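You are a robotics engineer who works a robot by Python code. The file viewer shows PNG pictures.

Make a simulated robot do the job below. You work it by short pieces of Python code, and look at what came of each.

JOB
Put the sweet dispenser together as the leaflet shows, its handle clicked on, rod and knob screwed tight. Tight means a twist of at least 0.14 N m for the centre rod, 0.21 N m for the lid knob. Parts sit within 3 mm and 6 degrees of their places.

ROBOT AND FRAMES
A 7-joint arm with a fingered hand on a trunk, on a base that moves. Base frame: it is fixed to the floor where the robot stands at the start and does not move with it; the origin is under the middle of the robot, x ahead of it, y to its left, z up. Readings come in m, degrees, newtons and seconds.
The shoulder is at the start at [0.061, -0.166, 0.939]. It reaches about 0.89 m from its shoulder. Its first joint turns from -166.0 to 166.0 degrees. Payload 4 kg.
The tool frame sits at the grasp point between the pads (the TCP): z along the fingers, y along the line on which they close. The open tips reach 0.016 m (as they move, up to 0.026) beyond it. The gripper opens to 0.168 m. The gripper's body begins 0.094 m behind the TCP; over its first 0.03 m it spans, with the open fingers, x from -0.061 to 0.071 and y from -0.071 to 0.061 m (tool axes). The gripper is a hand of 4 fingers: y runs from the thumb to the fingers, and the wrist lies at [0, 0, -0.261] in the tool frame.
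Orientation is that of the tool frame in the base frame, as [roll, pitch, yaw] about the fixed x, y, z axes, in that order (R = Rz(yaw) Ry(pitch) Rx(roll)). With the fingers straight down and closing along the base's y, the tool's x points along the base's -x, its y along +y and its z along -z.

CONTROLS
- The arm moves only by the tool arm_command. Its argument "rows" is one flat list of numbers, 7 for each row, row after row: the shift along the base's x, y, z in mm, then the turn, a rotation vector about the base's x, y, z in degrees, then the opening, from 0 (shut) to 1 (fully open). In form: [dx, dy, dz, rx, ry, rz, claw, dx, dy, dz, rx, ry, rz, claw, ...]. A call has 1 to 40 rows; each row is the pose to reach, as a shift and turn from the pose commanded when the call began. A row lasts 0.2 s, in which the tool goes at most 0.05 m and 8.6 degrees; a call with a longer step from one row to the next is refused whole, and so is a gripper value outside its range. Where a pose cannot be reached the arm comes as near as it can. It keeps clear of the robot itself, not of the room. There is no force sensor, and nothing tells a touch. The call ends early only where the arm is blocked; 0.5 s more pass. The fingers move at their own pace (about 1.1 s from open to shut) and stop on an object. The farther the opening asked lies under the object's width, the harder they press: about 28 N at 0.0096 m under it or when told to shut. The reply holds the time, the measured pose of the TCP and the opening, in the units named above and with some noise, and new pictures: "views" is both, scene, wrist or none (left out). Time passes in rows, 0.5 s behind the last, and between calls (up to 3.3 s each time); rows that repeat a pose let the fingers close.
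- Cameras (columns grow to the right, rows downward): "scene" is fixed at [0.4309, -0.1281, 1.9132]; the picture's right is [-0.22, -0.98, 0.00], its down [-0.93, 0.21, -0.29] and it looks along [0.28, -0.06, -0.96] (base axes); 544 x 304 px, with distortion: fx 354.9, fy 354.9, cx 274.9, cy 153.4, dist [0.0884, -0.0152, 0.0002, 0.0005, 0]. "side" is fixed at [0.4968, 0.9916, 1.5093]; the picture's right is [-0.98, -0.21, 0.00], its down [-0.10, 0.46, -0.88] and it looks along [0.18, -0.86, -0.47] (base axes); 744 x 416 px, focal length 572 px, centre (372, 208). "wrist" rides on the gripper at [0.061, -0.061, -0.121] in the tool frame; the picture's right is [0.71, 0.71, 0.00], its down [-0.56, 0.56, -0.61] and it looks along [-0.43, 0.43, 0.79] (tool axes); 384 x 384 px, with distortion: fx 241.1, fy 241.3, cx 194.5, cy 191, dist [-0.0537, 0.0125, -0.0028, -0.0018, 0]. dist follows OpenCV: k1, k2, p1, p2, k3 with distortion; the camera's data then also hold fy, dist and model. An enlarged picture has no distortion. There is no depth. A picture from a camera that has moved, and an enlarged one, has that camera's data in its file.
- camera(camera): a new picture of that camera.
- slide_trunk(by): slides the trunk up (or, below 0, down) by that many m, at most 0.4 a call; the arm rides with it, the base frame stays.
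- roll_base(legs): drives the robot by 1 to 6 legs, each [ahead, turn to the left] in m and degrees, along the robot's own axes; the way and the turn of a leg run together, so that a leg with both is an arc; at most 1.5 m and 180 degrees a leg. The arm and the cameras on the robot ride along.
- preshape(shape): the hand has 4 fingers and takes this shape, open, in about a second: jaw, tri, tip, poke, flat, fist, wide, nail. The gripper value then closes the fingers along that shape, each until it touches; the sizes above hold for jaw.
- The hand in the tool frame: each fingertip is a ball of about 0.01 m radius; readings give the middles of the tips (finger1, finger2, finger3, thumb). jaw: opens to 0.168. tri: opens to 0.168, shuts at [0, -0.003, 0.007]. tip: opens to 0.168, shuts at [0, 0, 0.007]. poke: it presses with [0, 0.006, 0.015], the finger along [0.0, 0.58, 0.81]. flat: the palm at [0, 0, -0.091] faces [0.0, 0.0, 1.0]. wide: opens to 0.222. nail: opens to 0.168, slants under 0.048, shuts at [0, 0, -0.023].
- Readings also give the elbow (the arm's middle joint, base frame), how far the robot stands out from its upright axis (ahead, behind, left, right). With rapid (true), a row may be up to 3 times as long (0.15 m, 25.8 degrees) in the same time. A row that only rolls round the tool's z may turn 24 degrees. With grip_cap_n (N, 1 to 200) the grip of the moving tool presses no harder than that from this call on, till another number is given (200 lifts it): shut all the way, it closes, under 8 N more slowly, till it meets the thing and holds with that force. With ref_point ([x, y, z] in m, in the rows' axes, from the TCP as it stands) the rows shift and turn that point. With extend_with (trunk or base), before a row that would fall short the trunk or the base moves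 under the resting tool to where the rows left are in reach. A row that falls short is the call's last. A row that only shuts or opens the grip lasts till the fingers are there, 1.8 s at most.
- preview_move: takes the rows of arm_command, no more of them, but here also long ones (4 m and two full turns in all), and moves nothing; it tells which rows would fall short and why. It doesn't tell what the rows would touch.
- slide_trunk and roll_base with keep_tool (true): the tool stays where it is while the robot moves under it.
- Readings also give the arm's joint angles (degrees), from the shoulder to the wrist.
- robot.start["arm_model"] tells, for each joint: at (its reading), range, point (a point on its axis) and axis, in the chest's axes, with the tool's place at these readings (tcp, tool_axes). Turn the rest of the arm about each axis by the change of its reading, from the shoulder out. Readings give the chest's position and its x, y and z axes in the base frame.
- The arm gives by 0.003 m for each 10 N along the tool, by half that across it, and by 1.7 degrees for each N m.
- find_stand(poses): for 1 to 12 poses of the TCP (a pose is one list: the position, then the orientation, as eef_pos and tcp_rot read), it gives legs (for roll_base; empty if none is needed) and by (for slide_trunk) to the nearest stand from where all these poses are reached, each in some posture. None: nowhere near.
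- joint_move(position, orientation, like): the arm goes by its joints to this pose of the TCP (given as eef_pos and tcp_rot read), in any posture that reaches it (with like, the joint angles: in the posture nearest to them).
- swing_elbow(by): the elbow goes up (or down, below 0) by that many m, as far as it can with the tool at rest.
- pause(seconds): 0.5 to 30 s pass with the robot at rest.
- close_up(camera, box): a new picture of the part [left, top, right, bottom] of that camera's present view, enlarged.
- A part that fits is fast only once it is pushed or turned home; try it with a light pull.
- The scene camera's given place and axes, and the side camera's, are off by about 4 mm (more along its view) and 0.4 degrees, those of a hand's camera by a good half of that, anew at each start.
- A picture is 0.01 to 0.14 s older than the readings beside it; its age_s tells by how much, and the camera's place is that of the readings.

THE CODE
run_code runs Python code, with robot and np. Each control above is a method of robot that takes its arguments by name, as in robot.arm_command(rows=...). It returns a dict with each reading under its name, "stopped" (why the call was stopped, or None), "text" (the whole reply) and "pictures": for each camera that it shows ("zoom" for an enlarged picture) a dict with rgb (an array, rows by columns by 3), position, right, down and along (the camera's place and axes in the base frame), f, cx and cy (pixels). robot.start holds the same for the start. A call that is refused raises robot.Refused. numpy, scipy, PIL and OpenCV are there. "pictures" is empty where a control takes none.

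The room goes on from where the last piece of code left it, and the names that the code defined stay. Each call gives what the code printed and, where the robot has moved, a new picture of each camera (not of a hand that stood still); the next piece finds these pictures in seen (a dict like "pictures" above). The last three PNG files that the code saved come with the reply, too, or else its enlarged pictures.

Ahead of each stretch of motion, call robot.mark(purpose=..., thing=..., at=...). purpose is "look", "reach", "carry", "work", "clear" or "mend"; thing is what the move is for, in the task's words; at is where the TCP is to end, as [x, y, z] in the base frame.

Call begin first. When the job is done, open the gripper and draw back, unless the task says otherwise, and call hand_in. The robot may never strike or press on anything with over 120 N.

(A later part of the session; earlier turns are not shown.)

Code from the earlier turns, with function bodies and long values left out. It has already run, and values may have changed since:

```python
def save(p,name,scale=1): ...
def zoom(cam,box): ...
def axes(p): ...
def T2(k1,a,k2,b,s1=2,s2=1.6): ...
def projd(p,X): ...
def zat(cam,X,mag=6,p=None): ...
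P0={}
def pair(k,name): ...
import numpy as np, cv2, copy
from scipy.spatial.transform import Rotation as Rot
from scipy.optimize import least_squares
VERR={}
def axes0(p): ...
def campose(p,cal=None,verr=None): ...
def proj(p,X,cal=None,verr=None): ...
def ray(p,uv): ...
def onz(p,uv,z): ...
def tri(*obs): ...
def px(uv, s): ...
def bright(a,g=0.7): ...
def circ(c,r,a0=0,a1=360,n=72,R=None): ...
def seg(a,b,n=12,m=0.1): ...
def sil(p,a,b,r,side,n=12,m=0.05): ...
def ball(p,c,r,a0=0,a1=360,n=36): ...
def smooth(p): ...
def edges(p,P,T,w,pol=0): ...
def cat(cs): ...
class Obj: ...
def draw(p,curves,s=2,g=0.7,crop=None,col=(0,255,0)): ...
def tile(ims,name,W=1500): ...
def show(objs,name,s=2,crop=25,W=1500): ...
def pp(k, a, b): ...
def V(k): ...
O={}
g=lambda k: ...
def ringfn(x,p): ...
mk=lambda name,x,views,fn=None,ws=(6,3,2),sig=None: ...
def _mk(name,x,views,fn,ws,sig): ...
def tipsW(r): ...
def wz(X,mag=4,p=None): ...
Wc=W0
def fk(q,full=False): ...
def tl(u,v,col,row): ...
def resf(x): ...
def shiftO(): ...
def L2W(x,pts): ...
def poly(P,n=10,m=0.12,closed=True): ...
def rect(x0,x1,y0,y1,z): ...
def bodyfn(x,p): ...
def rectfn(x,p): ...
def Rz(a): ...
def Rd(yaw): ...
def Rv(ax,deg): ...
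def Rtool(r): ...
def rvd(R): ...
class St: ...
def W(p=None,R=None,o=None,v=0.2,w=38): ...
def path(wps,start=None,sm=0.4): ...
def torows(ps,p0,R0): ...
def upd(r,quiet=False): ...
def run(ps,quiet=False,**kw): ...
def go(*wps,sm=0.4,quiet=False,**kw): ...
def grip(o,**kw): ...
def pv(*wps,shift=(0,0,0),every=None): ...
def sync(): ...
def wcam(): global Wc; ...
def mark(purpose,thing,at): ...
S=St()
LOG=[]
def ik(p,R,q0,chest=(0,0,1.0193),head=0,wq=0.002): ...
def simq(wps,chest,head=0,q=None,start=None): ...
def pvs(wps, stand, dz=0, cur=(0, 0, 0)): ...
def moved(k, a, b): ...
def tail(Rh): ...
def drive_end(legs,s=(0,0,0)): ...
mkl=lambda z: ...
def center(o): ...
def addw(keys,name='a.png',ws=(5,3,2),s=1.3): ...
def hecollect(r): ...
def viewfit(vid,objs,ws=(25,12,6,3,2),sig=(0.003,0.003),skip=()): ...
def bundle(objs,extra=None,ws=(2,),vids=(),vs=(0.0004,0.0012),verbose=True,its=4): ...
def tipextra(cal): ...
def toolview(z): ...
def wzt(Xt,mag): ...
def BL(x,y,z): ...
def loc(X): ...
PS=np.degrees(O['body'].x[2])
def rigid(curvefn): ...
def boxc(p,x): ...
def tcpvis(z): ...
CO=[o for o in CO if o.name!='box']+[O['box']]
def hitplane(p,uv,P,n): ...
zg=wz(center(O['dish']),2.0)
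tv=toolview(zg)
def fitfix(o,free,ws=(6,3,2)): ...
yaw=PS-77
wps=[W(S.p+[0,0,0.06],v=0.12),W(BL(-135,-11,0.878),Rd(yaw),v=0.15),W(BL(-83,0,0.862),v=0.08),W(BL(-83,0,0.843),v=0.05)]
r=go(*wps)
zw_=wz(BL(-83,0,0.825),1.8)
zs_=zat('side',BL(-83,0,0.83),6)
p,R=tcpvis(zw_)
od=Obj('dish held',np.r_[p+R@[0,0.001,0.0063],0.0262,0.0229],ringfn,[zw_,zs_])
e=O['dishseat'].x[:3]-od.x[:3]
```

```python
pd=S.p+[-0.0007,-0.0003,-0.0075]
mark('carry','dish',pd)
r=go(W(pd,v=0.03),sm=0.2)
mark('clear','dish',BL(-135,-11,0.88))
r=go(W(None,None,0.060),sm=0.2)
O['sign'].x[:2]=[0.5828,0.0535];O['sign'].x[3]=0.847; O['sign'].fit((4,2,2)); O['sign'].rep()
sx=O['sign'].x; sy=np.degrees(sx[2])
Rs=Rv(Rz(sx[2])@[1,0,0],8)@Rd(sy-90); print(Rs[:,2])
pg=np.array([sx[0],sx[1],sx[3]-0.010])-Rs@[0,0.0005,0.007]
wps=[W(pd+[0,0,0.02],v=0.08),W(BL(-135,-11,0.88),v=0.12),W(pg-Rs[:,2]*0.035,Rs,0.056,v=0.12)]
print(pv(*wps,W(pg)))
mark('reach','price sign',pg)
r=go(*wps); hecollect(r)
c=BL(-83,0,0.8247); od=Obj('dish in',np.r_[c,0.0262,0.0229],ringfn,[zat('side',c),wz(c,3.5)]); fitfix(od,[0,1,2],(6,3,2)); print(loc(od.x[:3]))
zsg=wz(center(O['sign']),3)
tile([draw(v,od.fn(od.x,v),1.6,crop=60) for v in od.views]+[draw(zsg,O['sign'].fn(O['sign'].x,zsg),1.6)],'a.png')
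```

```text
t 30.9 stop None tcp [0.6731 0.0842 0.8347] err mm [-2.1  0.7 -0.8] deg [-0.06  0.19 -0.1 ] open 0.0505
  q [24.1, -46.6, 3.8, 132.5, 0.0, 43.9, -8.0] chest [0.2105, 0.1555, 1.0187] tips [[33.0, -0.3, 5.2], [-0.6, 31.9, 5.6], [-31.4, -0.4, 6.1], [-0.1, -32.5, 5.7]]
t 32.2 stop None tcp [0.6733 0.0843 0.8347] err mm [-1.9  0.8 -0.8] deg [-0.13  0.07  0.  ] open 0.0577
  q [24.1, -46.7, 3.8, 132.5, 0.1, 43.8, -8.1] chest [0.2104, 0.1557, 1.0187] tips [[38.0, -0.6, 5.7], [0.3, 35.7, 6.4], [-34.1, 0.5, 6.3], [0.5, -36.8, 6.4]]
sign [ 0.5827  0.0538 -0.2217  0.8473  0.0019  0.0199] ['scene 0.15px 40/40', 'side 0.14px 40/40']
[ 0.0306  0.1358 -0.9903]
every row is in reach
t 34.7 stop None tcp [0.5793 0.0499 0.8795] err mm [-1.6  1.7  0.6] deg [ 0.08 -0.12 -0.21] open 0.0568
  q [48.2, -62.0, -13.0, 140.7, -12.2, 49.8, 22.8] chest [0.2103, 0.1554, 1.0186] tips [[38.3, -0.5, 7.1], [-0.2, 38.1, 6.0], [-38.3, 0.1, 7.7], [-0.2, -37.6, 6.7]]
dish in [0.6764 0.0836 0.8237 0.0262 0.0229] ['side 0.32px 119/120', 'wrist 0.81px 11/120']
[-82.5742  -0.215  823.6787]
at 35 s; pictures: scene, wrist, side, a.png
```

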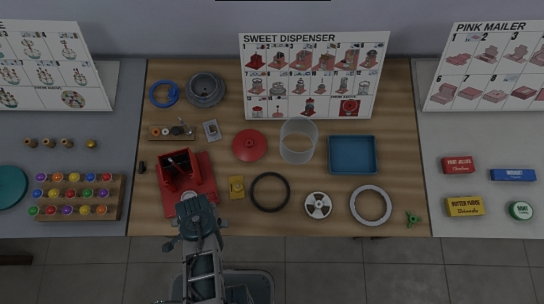

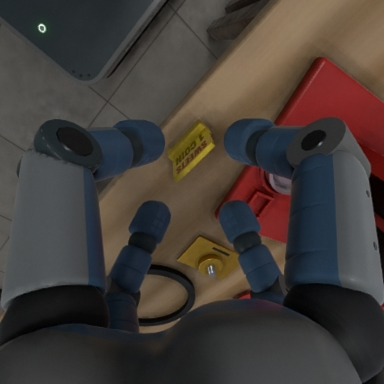

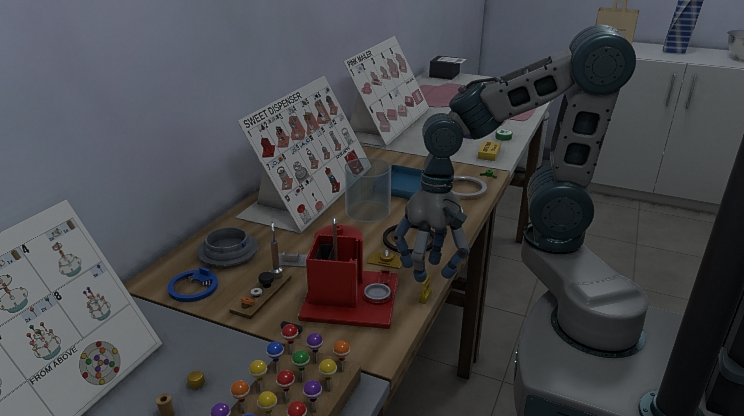

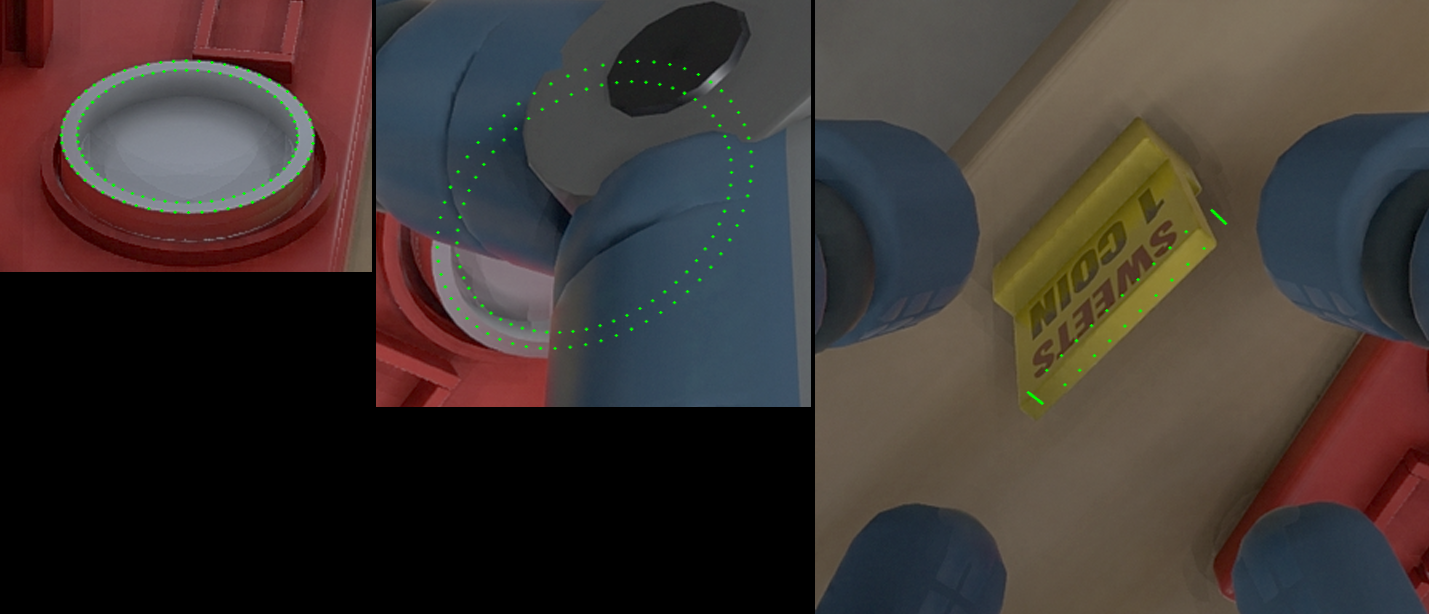

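```python
O['sign'].views.append(zsg); CO.append(O['sign'])
O['gold'].views.append(wz(center(O['gold']),4)); O['gasket'].views.append(wz(center(O['gasket']),2.5))
v=S.n; VERR[v]=np.array([0.0015,-0.002,0,0,0,0]); viewfit(v,CO,ws=(8,5,3,2),sig=(0.002,0.0007))
p,R=tcpvis(zsg); print((p-S.p)*1000, rvd(R@S.R.T))
tile([draw(o.views[-1],o.fn(o.x,o.views[-1]),1.3) for o in (O['sign'],O['gold'],O['gasket'])],'a.png',1520)
VIDS=[0,1,3,5,6,8,10,13,v]
bundle(CO,extra=tipextra,vids=VIDS,ws=(3,2),vs=(0.0007,0.0007),verbose=False)
def vview(v):
    for o in CO:
        for p in o.views:
            if p.get('vid')==v and p['cam']=='wrist': return p
def table():
  for k in VIDS[2:]:
    z=vview(k); p,R=tcpvis(z); l=[l for l in LOG if l[0]==k][0]; z0=dict(z,vid=None); p0,_=tcpvis(z0)
    print(k,'vis-cmd',((p-l[1])*1000).round(1),'camread-cmd',((p0-l[1])*1000).round(1),'read-cmd',((np.array(l[4]['eef_pos'])-l[1])*1000).round(1),rvd(R@l[2].T).round(2))
table()
```

```text
view 16 [ 0.76 -2.73 -1.3 ] [-0.118  0.134  0.002] world [-0.92  2.97 -0.27] inl 0.95
[-0.2406  2.5397 -0.3646] [ 0.0245 -0.1315  0.0353]
scene [ 6.4  -2.05 -5.85] [ 0.336 -0.097 -0.206]
side [ 0.87 -0.82 -0.7 ] [-0.117 -0.045 -0.197]
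wrist [ 0.12 -5.86 -0.16] [ 0.071 -0.065  0.402]
0 [-0.27 -0.66 -0.06] [0.056 0.02  0.016]
1 [-0.34  0.01  0.41] [-0.005 -0.065  0.027]
3 [ 0.54 -0.24 -0.33] [-0.041  0.019 -0.004]
5 [0.54 0.63 0.34] [-0.024  0.022 -0.023]
6 [-0.59 -0.46 -0.35] [0.027 0.006 0.02 ]
8 [0.39 0.52 0.41] [-0.004 -0.01  -0.006]
10 [-0.11 -0.66  0.24] [ 0.008 -0.014  0.015]
13 [-0.94  0.46  0.07] [-0.004 -0.009 -0.006]
16 [ 0.81 -0.88 -0.73] [-0.008  0.027 -0.016]
3 vis-cmd [ 0.4 -0.6  0.1] camread-cmd [ 1.  -0.9 -0.1] read-cmd [-2.  -0.3 -0.9] [ 0.1   0.14 -0.09]
5 vis-cmd [ 0.3 -1.1 -0.1] camread-cmd [ 0.1 -2.  -0.2] read-cmd [-0.7  0.5 -0.8] [ 0.03  0.11 -0.12]
6 vis-cmd [ 0.   0.3 -0.5] camread-cmd [ 0.   1.1 -0.4] read-cmd [-0.7  0.8  0.1] [-0.05  0.03 -0.03]
8 vis-cmd [-0.2  0.8  0.5] camread-cmd [-0.3  0.   0.5] read-cmd [-1.9  1.  -0.4] [-0.06 -0.08  0.28]
10 vis-cmd [-0.2  0.8 -1. ] camread-cmd [ 0.2  1.  -0.4] read-cmd [-1.4  1.2 -1.5] [ 0.18  0.13 -0.14]
13 vis-cmd [-0.3 -0.9 -0.4] camread-cmd [-0.2  0.1 -0.7] read-cmd [-1.7  1.7 -0.8] [-0.11  0.25 -0.02]
16 vis-cmd [ 0.4  1.  -0. ] camread-cmd [ 0.3 -0.4 -0.3] read-cmd [-1.6  1.7  0.6] [0.07 0.01 0.01]
at 35 s; pictures: a.png
```

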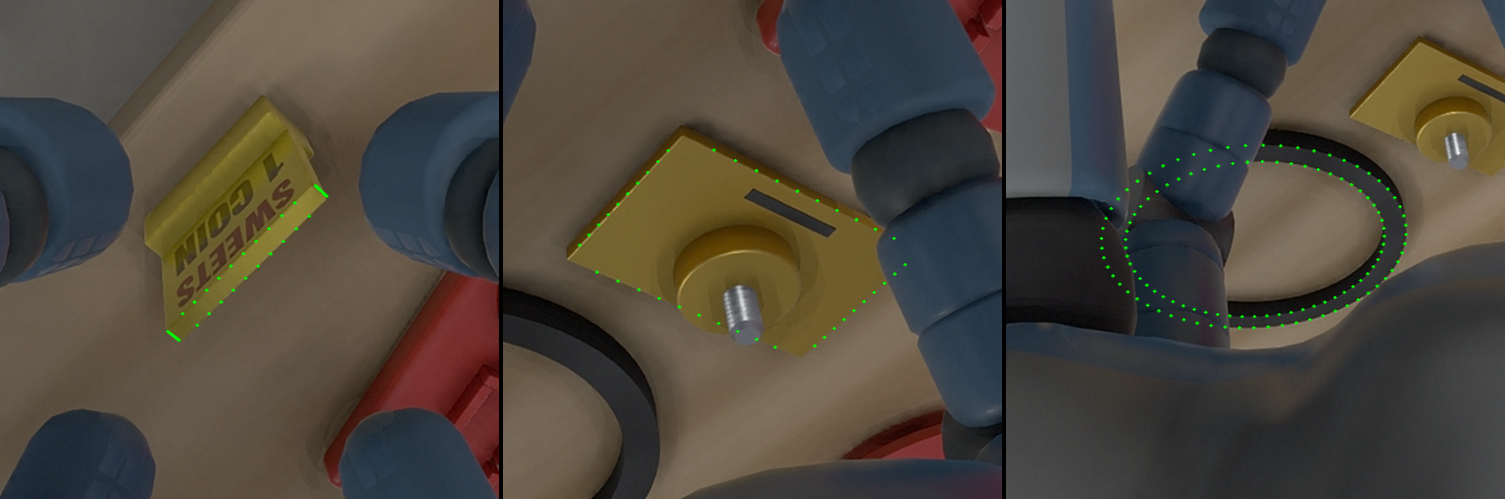

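```python
od=Obj('dish in hand',[0.0004,0,0.007,0.0262,0.0229],ringfn,[toolview(zg)]); fitfix(od,[0,1,2],(3,2))
for k in ('sign','body','signseat','dishseat','gold','chute'): print(k,O[k].x)
sx=O['sign'].x
pg=np.array([sx[0],sx[1],sx[3]-0.010])-Rs@[0,0,0.007]-[0.0003,0.0008,0]
mark('reach','price sign',pg)
r=go(W(pg,Rs,0.050,v=0.07)); hecollect(r)
zpre=wzt([0,0,0.01],2.5)
tile([draw(zpre,O['sign'].fn(O['sign'].x,zpre),1.8)],'a.png')
```

```text
dish in hand [ 0.0004 -0.      0.0068  0.0262  0.0229] ['wrist 0.31px 87/120']
sign [ 0.5823  0.0528 -0.2216  0.8467  0.0019  0.0199]
body [0.7584 0.0891 0.075  0.9169 0.0468 0.0466 0.0035 0.004 ]
signseat [0.6728 0.0243 0.0745 0.8188 0.0108 0.0238 0.0079 0.021 ]
dishseat [0.6755 0.0827 0.817  0.031  0.0284]
gold [ 0.6856 -0.0634 -0.0861  0.8026  0.0369  0.023 ]
chute [ 0.8932 -0.0184  0.1203  0.8025  0.0371  0.0231]
t 36.2 stop None tcp [0.5793 0.0512 0.8435] err mm [-2.5  0.1 -0.2] deg [ 0.05 -0.22 -0.22] open 0.0492
  q [56.4, -73.7, -2.7, 138.9, -10.3, 41.0, 23.6] chest [0.2104, 0.1555, 1.0187] tips [[34.3, -0.4, 6.8], [0.3, 34.5, 7.0], [-34.7, 0.0, 6.8], [-0.6, -34.8, 6.9]]
at 36 s; pictures: scene, wrist, side, a.png
```

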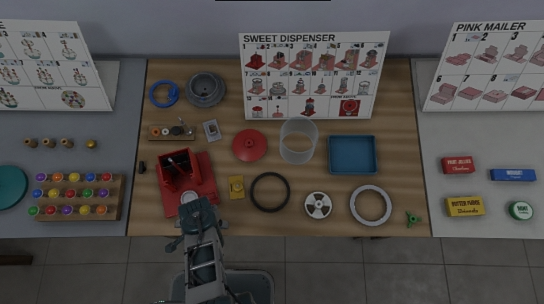

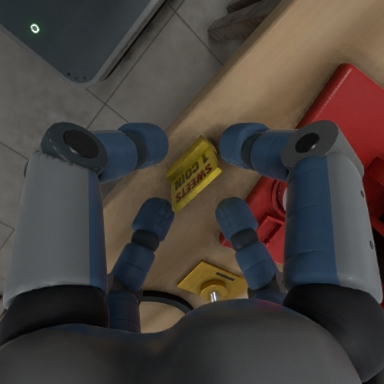

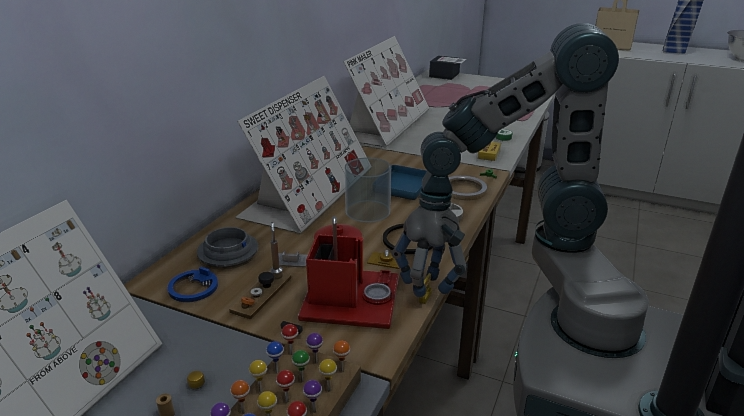

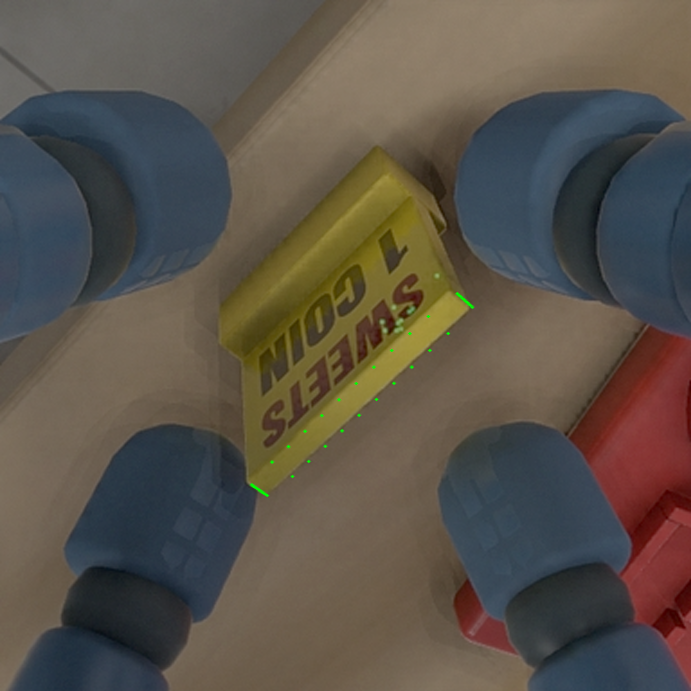

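```python
def signc(p,x):
    # origin: middle of the foot's underside; x thickness (front is -x), y width
    H=0.0476; cs=poly(np.array(rect(-.002,.002,-.02,.02,H)),8)
    if p['cam']=='wrist': cs+=[seg([-.002,.02,.016],[-.002,.02,H]),seg([-.002,-.02,.016],[-.002,-.02,H]),seg([-.007,.02,0],[-.007,-.02,0]),seg([-.007,.02,0],[.007,.02,0])]
    else: cs=[seg([-.007,.02,0],[.007,.02,0]),seg([-.007,.02,0],[-.007,-.02,0]),seg([.007,.02,0],[.007,.02,.012]),seg([-.007,-.02,0],[-.007,-.02,.012]),seg([-.007,.02,.012],[.007,.02,.012])]
    return cs
f=rigid(signc); f.R0=Rz(sx[2]); os_=Obj('sign0',[sx[0],sx[1],0.7991,0,0,0],f,[P0['sign']['side'],zsg]); fitfix(os_,[0,1,2],(3,2)); show([os_],'c.png',2.5)
mark('reach','price sign',S.p)
r=grip(0.0,grip_cap_n=10); hecollect(r)
zg2=wzt([0,0,0.02],2.5); zs2=zat('side',S.p-[0,0,0.02])
tile([draw(zg2,f(os_.x,zg2),1.8),draw(zs2,f(os_.x,zs2),2.5,crop=150)],'a.png')
```

```text
sign0 [0.5824 0.0527 0.7992 0.     0.     0.    ] ['side 0.23px 39/60', 'wrist 0.25px 62/80']
t 38.3 stop None tcp [0.5793 0.051  0.8434] err mm [-2.5 -0.1 -0.3] deg [ 0.08 -0.12 -0.11] open 0.0096
  q [56.4, -73.6, -2.7, 138.9, -10.3, 41.0, 23.6] chest [0.2104, 0.1555, 1.0186] tips [[25.3, 0.0, 5.1], [0.5, 11.8, 6.8], [-26.7, -0.7, 6.0], [0.0, -6.4, 6.8]]
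at 38 s; pictures: scene, wrist, side, c.png, a.png
```

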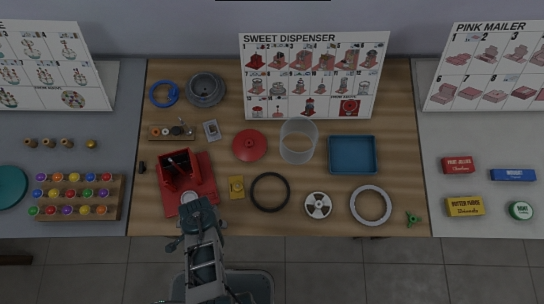

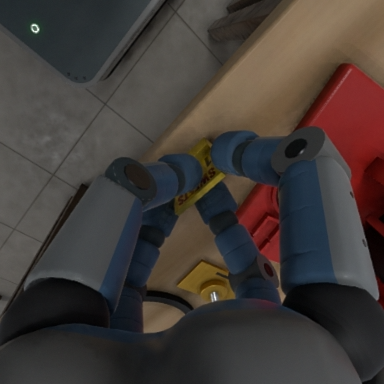

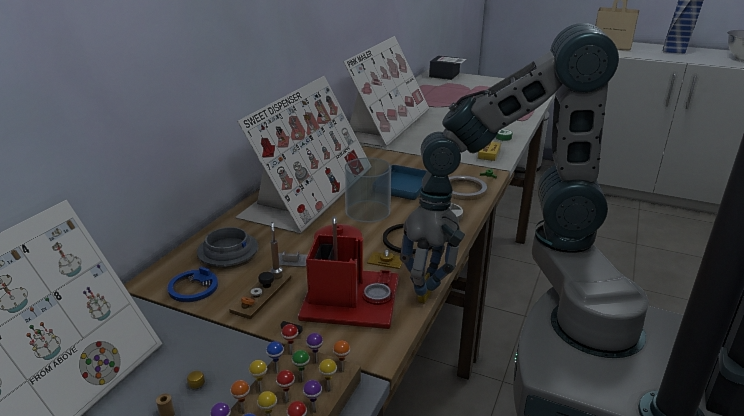

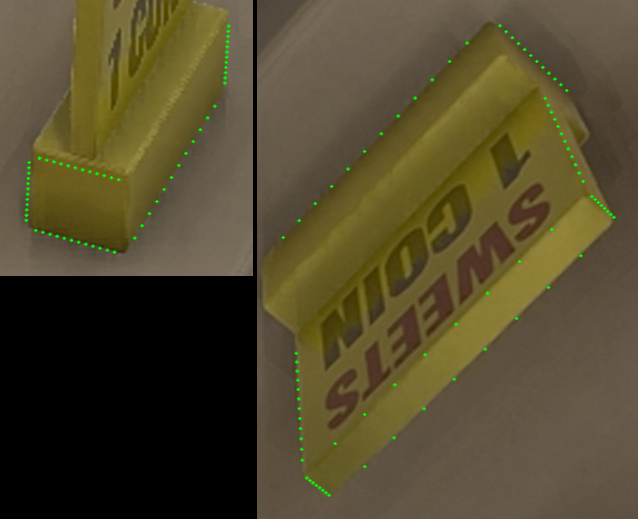

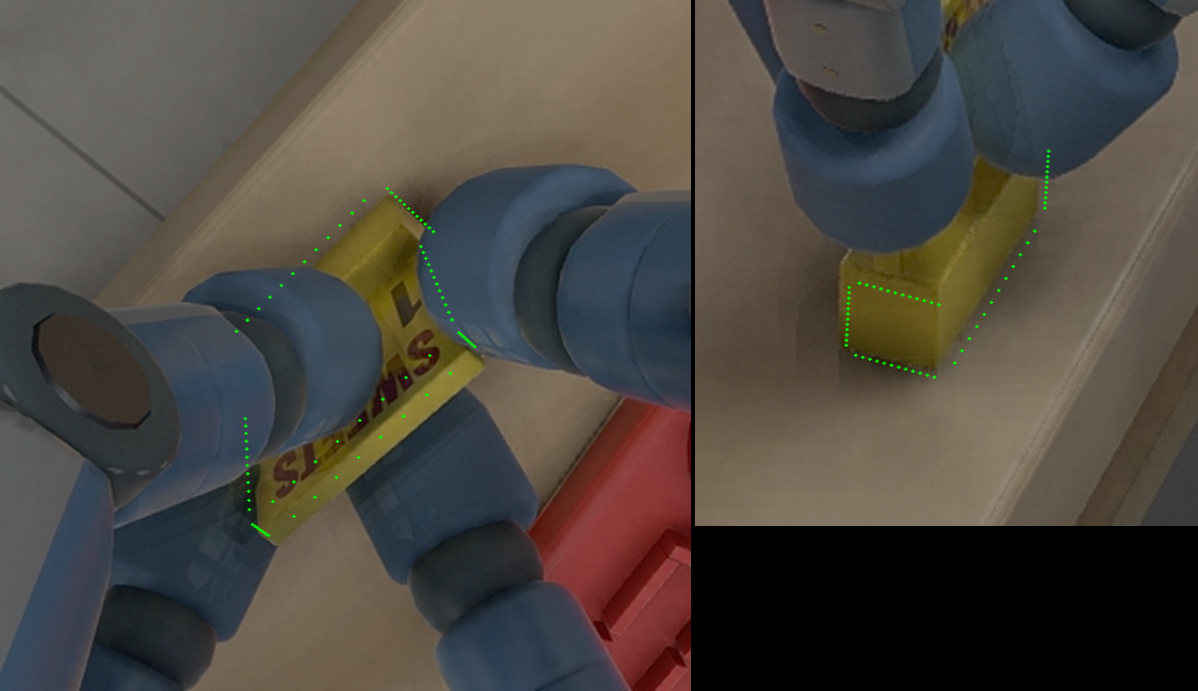

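```python
def place(objp,objR,tgp,tgR):  # tool pose that takes a held thing from its pose to the target
    dR=tgR@objR.T; return np.asarray(tgp)+dR@(S.p-np.asarray(objp)),dR@S.R
ss=O['signseat'].x
p1,R1=place(os_.x[:3]+Rz(sx[2])@[0.0015,0,0],f.R0,[ss[0],ss[1],0.8265],Rz(ss[2]))
wps=[W(S.p+[0,0,0.035],v=0.1),W(p1+Rz(ss[2])@[-0.03,-0.004,0.015],R1,v=0.12),W(p1+[0,0,0.008],v=0.07),W(p1,v=0.04)]
print(pv(*wps))
mark('carry','price sign',p1-[0,0,0.013])
r=go(*wps); hecollect(r)
zw_=wzt([0,0,0.03],2.3); zs_=zat('side',[ss[0],ss[1],0.835]); zc_=zat('scene',[ss[0],ss[1],0.835])
f=rigid(signc); f.R0=Rz(ss[2]); oh=Obj('sign held',[ss[0],ss[1],0.8265,0,0,0],f,[zw_,zs_])
tile([draw(zw_,f(oh.x,zw_)+O['signseat'].fn(ss,zw_),2),draw(zs_,f(oh.x,zs_)+O['signseat'].fn(ss,zs_),3,crop=100),draw(zc_,O['signseat'].fn(ss,zc_),3,crop=100)],'a.png',1700)
```

```text
every row is in reach
t 41.0 stop None tcp [0.6696 0.0231 0.8714] err mm [-1.6  0.7  0.4] deg [ 0.11 -0.19 -0.09] open 0.0101
  q [55.6, -65.8, 12.5, 113.6, -13.8, 54.0, 3.8] chest [0.2104, 0.1555, 1.0193] tips [[21.4, -0.7, 4.1], [0.2, 13.0, 6.9], [-26.1, 0.0, 5.9], [0.2, -4.6, 5.8]]
at 41 s; pictures: scene, wrist, side, a.png
```

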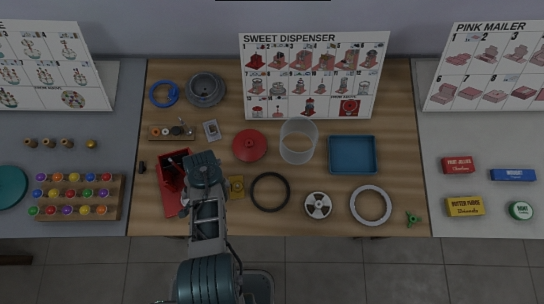

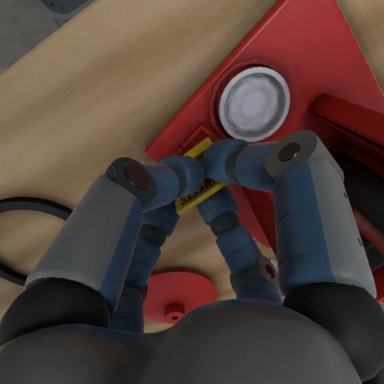

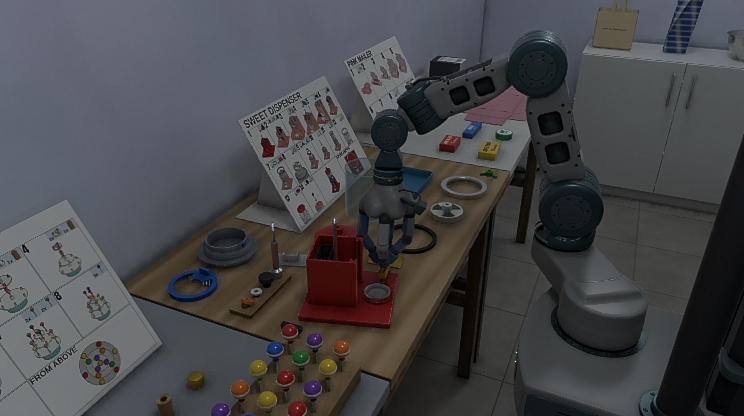

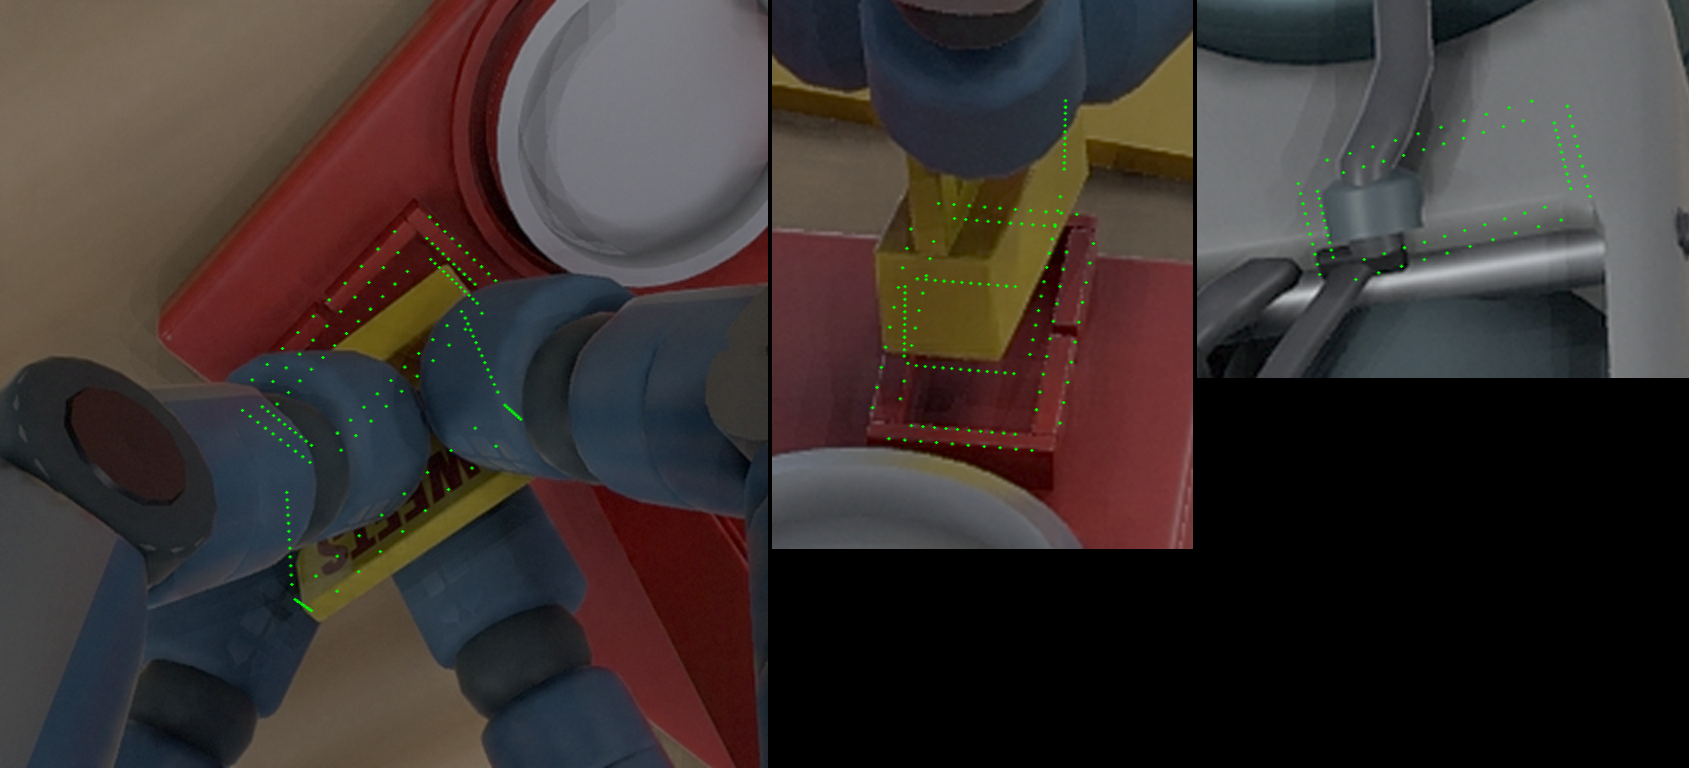

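```python
zd_=wz(BL(-83,0,0.8237),3.2)
c=BL(-82.6,-0.2,0.8235); od=Obj('dishin',np.r_[c,0.0262,0.0229],ringfn,[zs_,zd_]); fitfix(od,[0,1,2],(6,3,2)); print(loc(od.x[:3]))
O['signseat'].views.append(zw_); viewfit(S.n,[O['signseat']],ws=(5,3,2),sig=(0.0008,0.0005)); O['signseat'].views.pop()
UV=np.concatenate([(proj(zs_,c[0])+.5)*3-.5 for c in f(oh.x,zs_)+O['signseat'].fn(ss,zs_)]); l,t=np.maximum(UV.min(0)-100,0).astype(int)
sp=lambda u,v:px((u-772+l,v+t),3)
obs=[(zs_,[.007,.02,0],sp(882,351)),(zs_,[-.007,.02,0],sp(999,358)),(zs_,[.007,.02,.012],sp(875,252)),(zs_,[-.007,.02,.012],sp(992,258)),(zs_,[-.007,-.02,0],sp(1088,172)),
     (zw_,[-.002,-.02,.0476],px((299,607),2)),(zw_,[.002,-.02,.0476],px((319,622),2)),(zw_,[-.007,.02,0],px((443,264),2))]
def pnp(o,obs):
    def g(x):
        R=Rot.from_rotvec(x[3:6]).as_matrix()@o.fn.R0
        return np.concatenate([proj(p,x[:3]+R@np.array(X))-uv for p,X,uv in obs])
    s=least_squares(g,o.x,x_scale=1e-3); o.x=s.x; print('pnp rms',np.sqrt((s.fun**2).mean()))
pnp(oh,obs); print(loc(oh.x[:3]),np.degrees(oh.x[3:]))
oh.fit((3,2)); oh.rep(); print(loc(oh.x[:3]),np.degrees(oh.x[3:]),loc([ss[0],ss[1],ss[3]]))
tile([draw(zw_,f(oh.x,zw_)+O['signseat'].fn(ss,zw_),2),draw(zs_,f(oh.x,zs_),3,crop=100)],'a.png',1700)
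```

```text
dishin [0.6755 0.084  0.8241 0.0262 0.0229] ['side 0.27px 106/120', 'wrist 0.23px 116/120']
[-82.9743   1.2107 824.1387]
view 19 [ 0.03  1.71 -6.82] [-0.001  0.001 -0.002] world [-2.07  0.95  6.65] inl 0.91
pnp rms 1.0777169383545933
[-90.4716 -57.7532 828.146 ] [ 3.145   8.2583 -7.7103]
sign held [ 0.6722  0.0257  0.8288  0.0701  0.1433 -0.1385] ['wrist 0.68px 28/80', 'side 0.28px 39/60']
[-90.6696 -56.7278 828.8123] [ 4.0186  8.2121 -7.936 ] [-90.209  -58.1968 818.7949]
at 41 s; pictures: a.png
```

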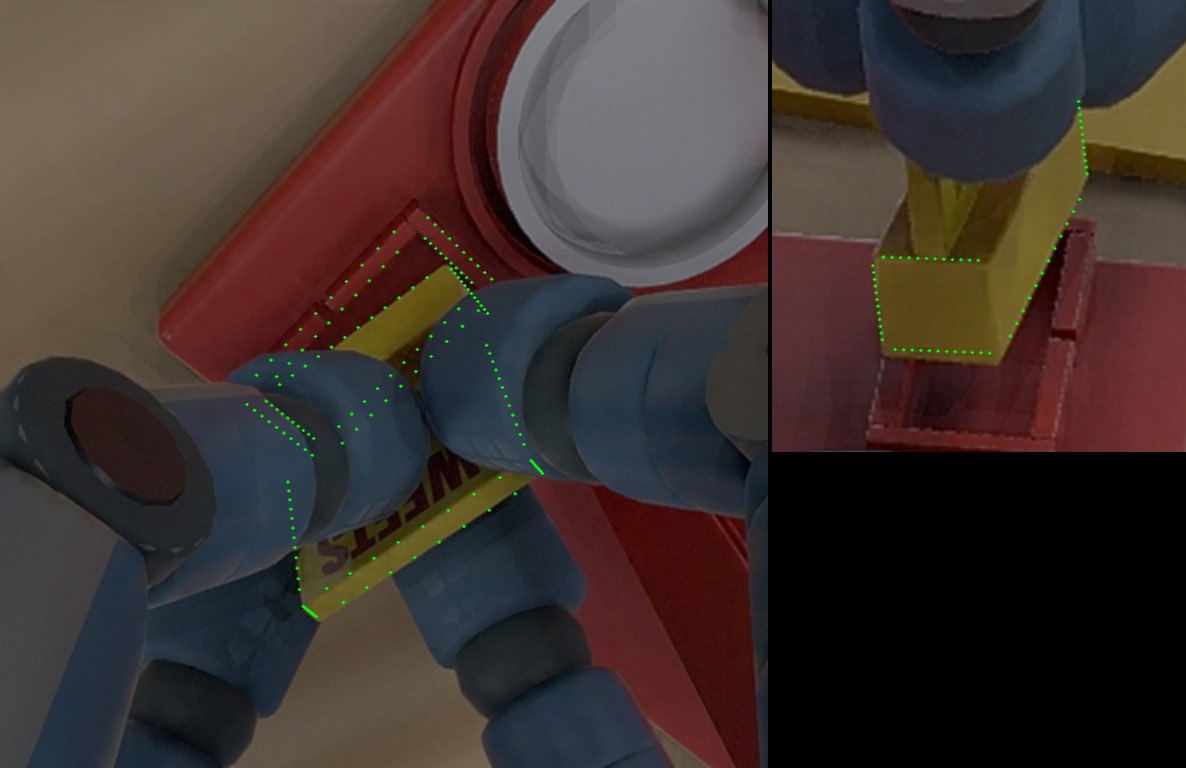

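```python
lib5=r'''
def viewfit(vid,objs,ws=(8,5,3,2),sig=(0.0008,0.0007),extra=(),x0=None):
    pairs=[(o,p) for o in objs for p in o.views if p.get('vid')==vid and p['cam']=='wrist']+list(extra)
    x=np.zeros(6) if x0 is None else np.array(x0,float); VERR[vid]=x; sg=np.repeat(sig,3)
    for w in ws:
        D=[]
        for o,p in pairs:
            P,T=cat(o.fn(o.x,p)); D.append((p,P)+edges(p,P,T,w))
        F=lambda x:np.concatenate([((proj(p,P,None,{vid:x})-uv)*n).sum(1) for p,P,uv,n,wt in D]); wt=np.concatenate([d[4] for d in D]); c=max(0.5,w/3)
        for it in range(6):
            d=F(x); J=np.array([(F(x+1e-6*e)-d)/1e-6 for e in np.eye(6)]).T; ww=wt**2/(1+(d/c)**2)/(4*c)**2
            x=x-np.linalg.solve(J.T@(J*ww[:,None])+np.diag(1/sg**2),J.T@(d*ww)+x/sg**2)
        VERR[vid]=x
    d=F(x); p,R=tcpvis(pairs[0][1]); print('view',vid,(x[:3]*1000).round(2),np.degrees(x[3:]).round(3),'inl',((abs(d)<0.8)&(wt>0.3)).sum(),'/',len(d),'vis-cmd',((p-S.p)*1000).round(2),rvd(R@S.R.T).round(2))
def lm(keys,keep=True):
    out=[]
    for k in keys:
        o=O[k]; P=cat(o.fn(o.x,Wc))[0]; uv=proj(Wc,P); ext=(uv.max(0)-uv.min(0)).max()
        z=wz(P.mean(0),float(np.clip(384/(ext*1.3+10),1.5,5))); out.append((o,z))
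        if keep: o.views.append(z)
    return out
def showlm(L,name,s=1.3): tile([draw(z,o.fn(o.x,z),s) for o,z in L],name,1520)
'''
exec(lib5)
VERR.pop(19)
L=lm(['lidhub','gasket','dishseat','signseat']); viewfit(S.n,CO); showlm(L,'b.png')
pnp(oh,obs); print(loc(oh.x[:3]),np.degrees(oh.x[3:]))
oh.fit((3,2)); oh.rep(); print(loc(oh.x[:3]),np.degrees(oh.x[3:]),loc([ss[0],ss[1],ss[3]]))
fitfix(od,[0,1,2],(3,2)); print(loc(od.x[:3]))
tile([draw(zw_,f(oh.x,zw_)+O['signseat'].fn(ss,zw_),2),draw(zs_,f(oh.x,zs_),3,crop=100)],'a.png',1700)
```

```text
view 19 [ 0.03  0.15 -0.18] [-0.012 -0.005  0.023] inl 227 / 440 vis-cmd [0.36 0.11 0.5 ] [ 0.15 -0.08 -0.01]
pnp rms 1.1683030578557672
[-90.4642 -57.3122 828.899 ] [ 0.8761  5.2715 -8.2242]
sign held [ 0.6724  0.0252  0.8282  0.0204  0.106  -0.1416] ['wrist 0.35px 48/80', 'side 0.19px 44/60']
[-90.5011 -57.2181 828.18  ] [ 1.167   6.0753 -8.1103] [-90.209  -58.1968 818.7949]
dishin [0.6756 0.0841 0.8242 0.0262 0.0229] ['side 0.28px 110/120', 'wrist 0.35px 111/120']
[-82.8575   1.2094 824.1705]
at 41 s; pictures: b.png, a.png
```

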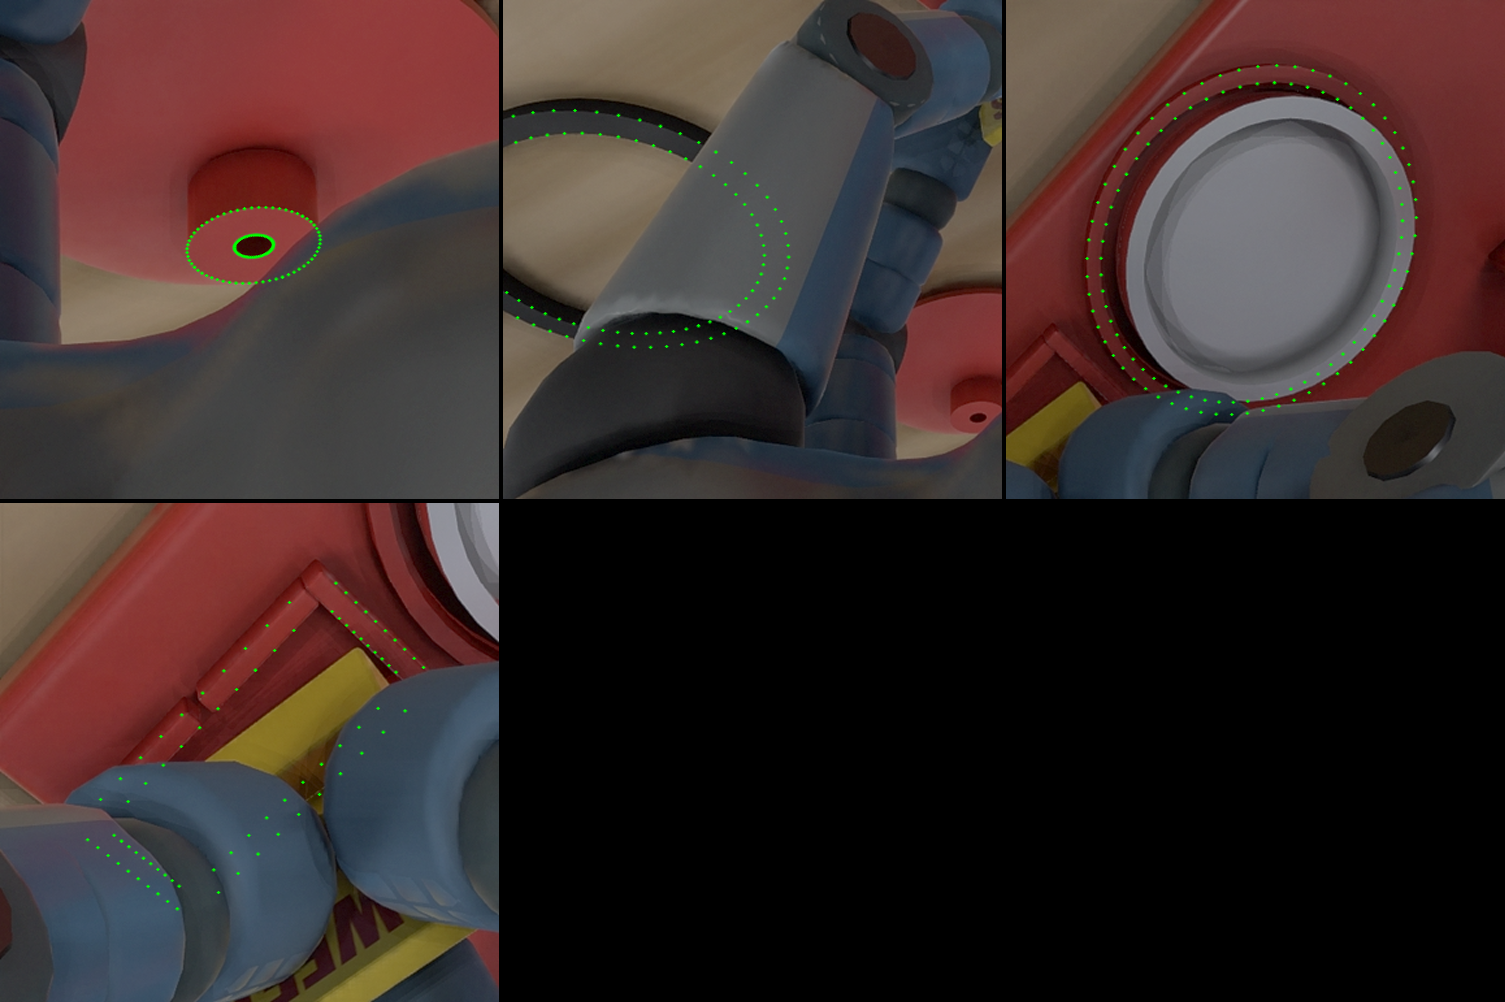

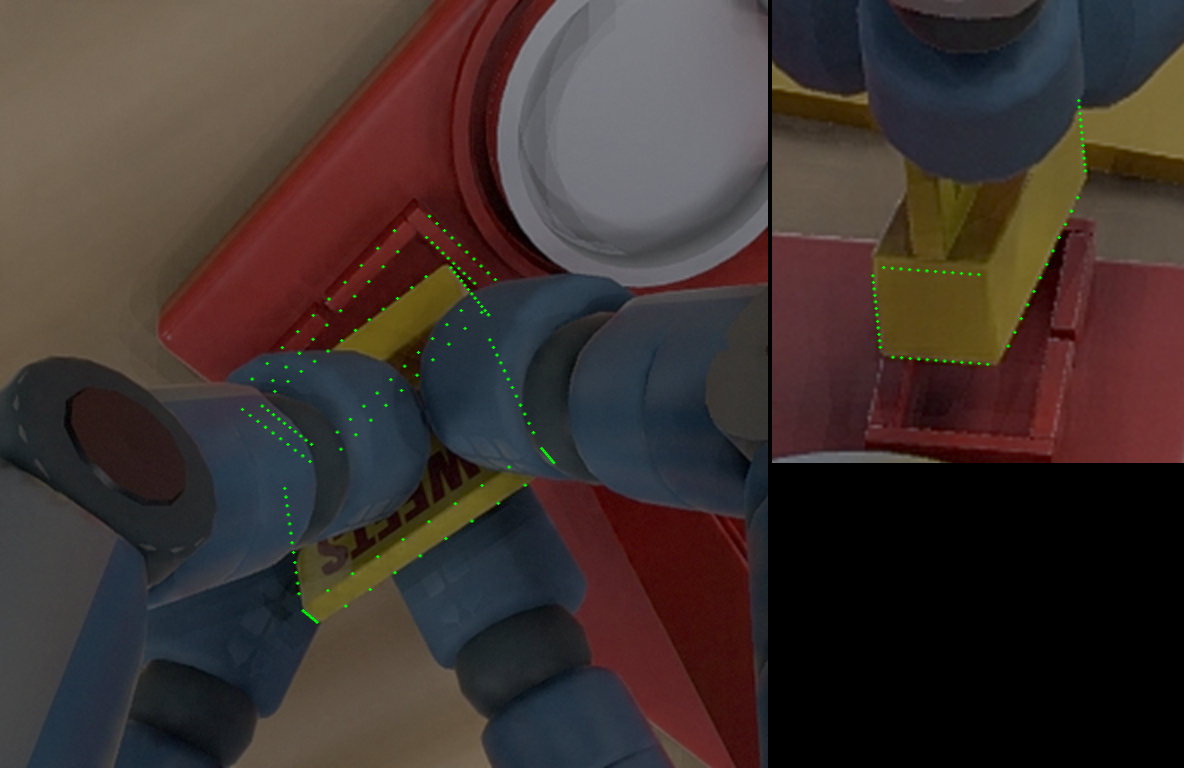

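```python
def fingerpts(r,z=0.007):
    b=np.array([0.045,-0.095]); t=np.array([r,z]); Lp,Ld=0.0565,0.058; d=min(np.linalg.norm(t-b),Lp+Ld-1e-5); u=(t-b)/np.linalg.norm(t-b)
    a=(Lp**2-Ld**2+d*d)/(2*d); h=np.sqrt(max(Lp**2-a*a,0)); j=b+u*a+h*np.array([u[1],-u[0]])
    return np.r_[np.linspace(b,j,10),np.linspace(j,t,10)[1:]]
DIRS=np.array([[1,0,0],[0,1,0],[-1,0,0],[0,-1,0.]])
def handpts(p,R,rs):
    out=[]
    for i,r in enumerate(rs):
        F=fingerpts(r); P=F[:,:1]*DIRS[i]+F[:,1:]*np.array([0,0,1.]); rad=np.full(len(P),0.012); rad[-1]=0.0095; rad[-2]=0.0105
        out.append((p+P@R.T,rad))
    P=np.array([[x*0.03,y*0.03,z] for x,y in ((1,0),(0,1),(-1,0),(0,-1),(0,0)) for z in (-0.115,-0.13)]); out.append((p+P@R.T,np.full(len(P),0.028)))
    out.append((p+np.array([[0.066,-0.066,-0.13]])@R.T,np.array([0.022])))
    return out
def boxd(Pl,b):
    lo=np.array(b[0::2]);hi=np.array(b[1::2]); return np.linalg.norm(np.maximum(np.maximum(lo-Pl,Pl-hi),0),axis=1)
OBS={'wallR':[-47,47,-46.7,-42.7,813,917],'wallL':[-47,47,42.7,46.7,813,917],'lipR':[-47,-35,-46.7,-32,813,917],'lipL':[-47,-35,32,46.7,813,917],'post':[-4,4,-4,4,813,986],'plate':[-116,55,-87,87,799,813],'dish':[-109,-57,-20,20,813,824.2],'table':[-2000,2000,-2000,2000,700,799.2]}
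def clear(p,R,rs,obs=None,thr=12):
    res={}
    for n,(P,rad) in zip(['f1','f2','f3','th','palm','cam'],handpts(p,R,rs)):
        Pl=np.array([loc(x) for x in P])
        for k,b in (obs or OBS).items():
            d=(boxd(Pl,b)-rad*1000).min()
            if d<thr: res[n+'-'+k]=round(float(d),1)
    return res
def signc(p,x):
    H=0.0476; cs=poly(np.array(rect(-.002,.002,-.02,.02,H)),8)
    if p['cam']=='wrist': cs+=[seg([-.002,-.02,.035],[-.002,-.02,H]),seg([-.007,.02,0],[-.007,0,0]),seg([-.007,.02,0],[-.002,.02,0],5)]
    else: cs=[seg([-.007,.02,0],[.007,.02,0]),seg([-.007,.02,0],[-.007,-.02,0]),seg([.007,.02,0],[.007,.02,.013]),seg([-.007,-.02,0],[-.007,-.02,.013]),seg([-.007,.02,.013],[.007,.02,.013]),seg([.002,.02,.014],[.002,.02,.024],6)]
    return cs
f=rigid(signc); f.R0=Rz(ss[2]); oh.fn=f; oh.fit((2,2)); oh.rep(); print(loc(oh.x[:3]),np.degrees(oh.x[3:]))
Ro=Rot.from_rotvec(oh.x[3:]).as_matrix()@f.R0
rs=[0.021,0.013,0.026,0.005]
print(clear(S.p,S.R,rs))
for z in (0.824,0.813):
    p1,R1=place(oh.x[:3],Ro,[ss[0],ss[1],z],Rz(ss[2])); print(p1,clear(p1,R1,rs),clear(p1,R1,[0.032]*4))
```

```text
sign held [ 0.6724  0.0252  0.8284  0.0147  0.1036 -0.143 ] ['wrist 0.19px 52/61', 'side 0.23px 53/66']
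[-90.5098 -57.2029 828.386 ] [ 0.8438  5.9356 -8.1909]
{'f2-wallR': 5.7, 'f2-lipR': 5.7}
[0.6675 0.0216 0.8663] {'f2-wallR': 0.1, 'f2-lipR': 0.1} {'f2-wallR': -2.8, 'f2-lipR': -2.8}
[0.6675 0.0216 0.8553] {'f2-wallR': 0.1, 'f2-lipR': 0.1} {'f2-wallR': -2.8, 'f2-lipR': -2.8}
at 41 s; pictures: none, as the robot has not moved
```

```python
Rt_=Rv(Rz(ss[2])@[1,0,0],2.3)@Rv(Rz(ss[2])@[0,1,0],-0.7)@Rz(ss[2]-np.radians(0.4))
p1,R1=place(oh.x[:3],Ro,[ss[0],ss[1],0.8225],Rt_); print(clear(p1,R1,rs),clear(p1,R1,[0.031]*4))
mark('carry','price sign',p1-[0,0,0.009])
r=go(W(p1,R1,v=0.03,w=15),sm=0.3); hecollect(r)
L=lm(['lidhub','gasket','dishseat','signseat']); viewfit(S.n,CO)
zw_=wzt([0,0,0.03],2.3); zs_=zat('side',[ss[0],ss[1],0.835])
oh=Obj('sign held',np.r_[ss[0],ss[1],0.8225,Rot.from_matrix(Rt_@f.R0.T).as_rotvec()],f,[zw_,zs_]); oh.fit((5,3,2)); oh.rep(); print(loc(oh.x[:3]),np.degrees(oh.x[3:]))
tile([draw(zw_,f(oh.x,zw_)+O['signseat'].fn(ss,zw_),2),draw(zs_,f(oh.x,zs_),4,crop=140)],'a.png',1700)
```

```text
{'f2-wallR': 4.0, 'f2-lipR': 4.0} {'f2-wallR': 0.6, 'f2-lipR': 0.6}
t 42.5 stop None tcp [0.666  0.0211 0.8631] err mm [-1.1  1.2 -1.5] deg [ 0.22 -0.23 -0.04] open 0.0099
  q [59.9, -68.6, 10.4, 118.7, -14.8, 45.8, -6.0] chest [0.2105, 0.1555, 1.0193] tips [[21.4, -0.7, 4.1], [0.2, 13.0, 6.9], [-26.1, 0.0, 5.9], [0.2, -4.6, 5.8]]
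view 20 [1.24 0.15 0.29] [-0.008  0.027 -0.027] inl 214 / 440 vis-cmd [ 0.02  0.4  -0.51] [ 0.15 -0.1   0.06]
sign held [ 0.6724  0.0247  0.8216  0.0369 -0.0173 -0.0148] ['wrist 0.14px 50/61', 'side 0.20px 45/66']
[-90.5138 -57.7432 821.6401] [ 2.1122 -0.9885 -0.8477]
at 42 s; pictures: scene, wrist, side, a.png
```

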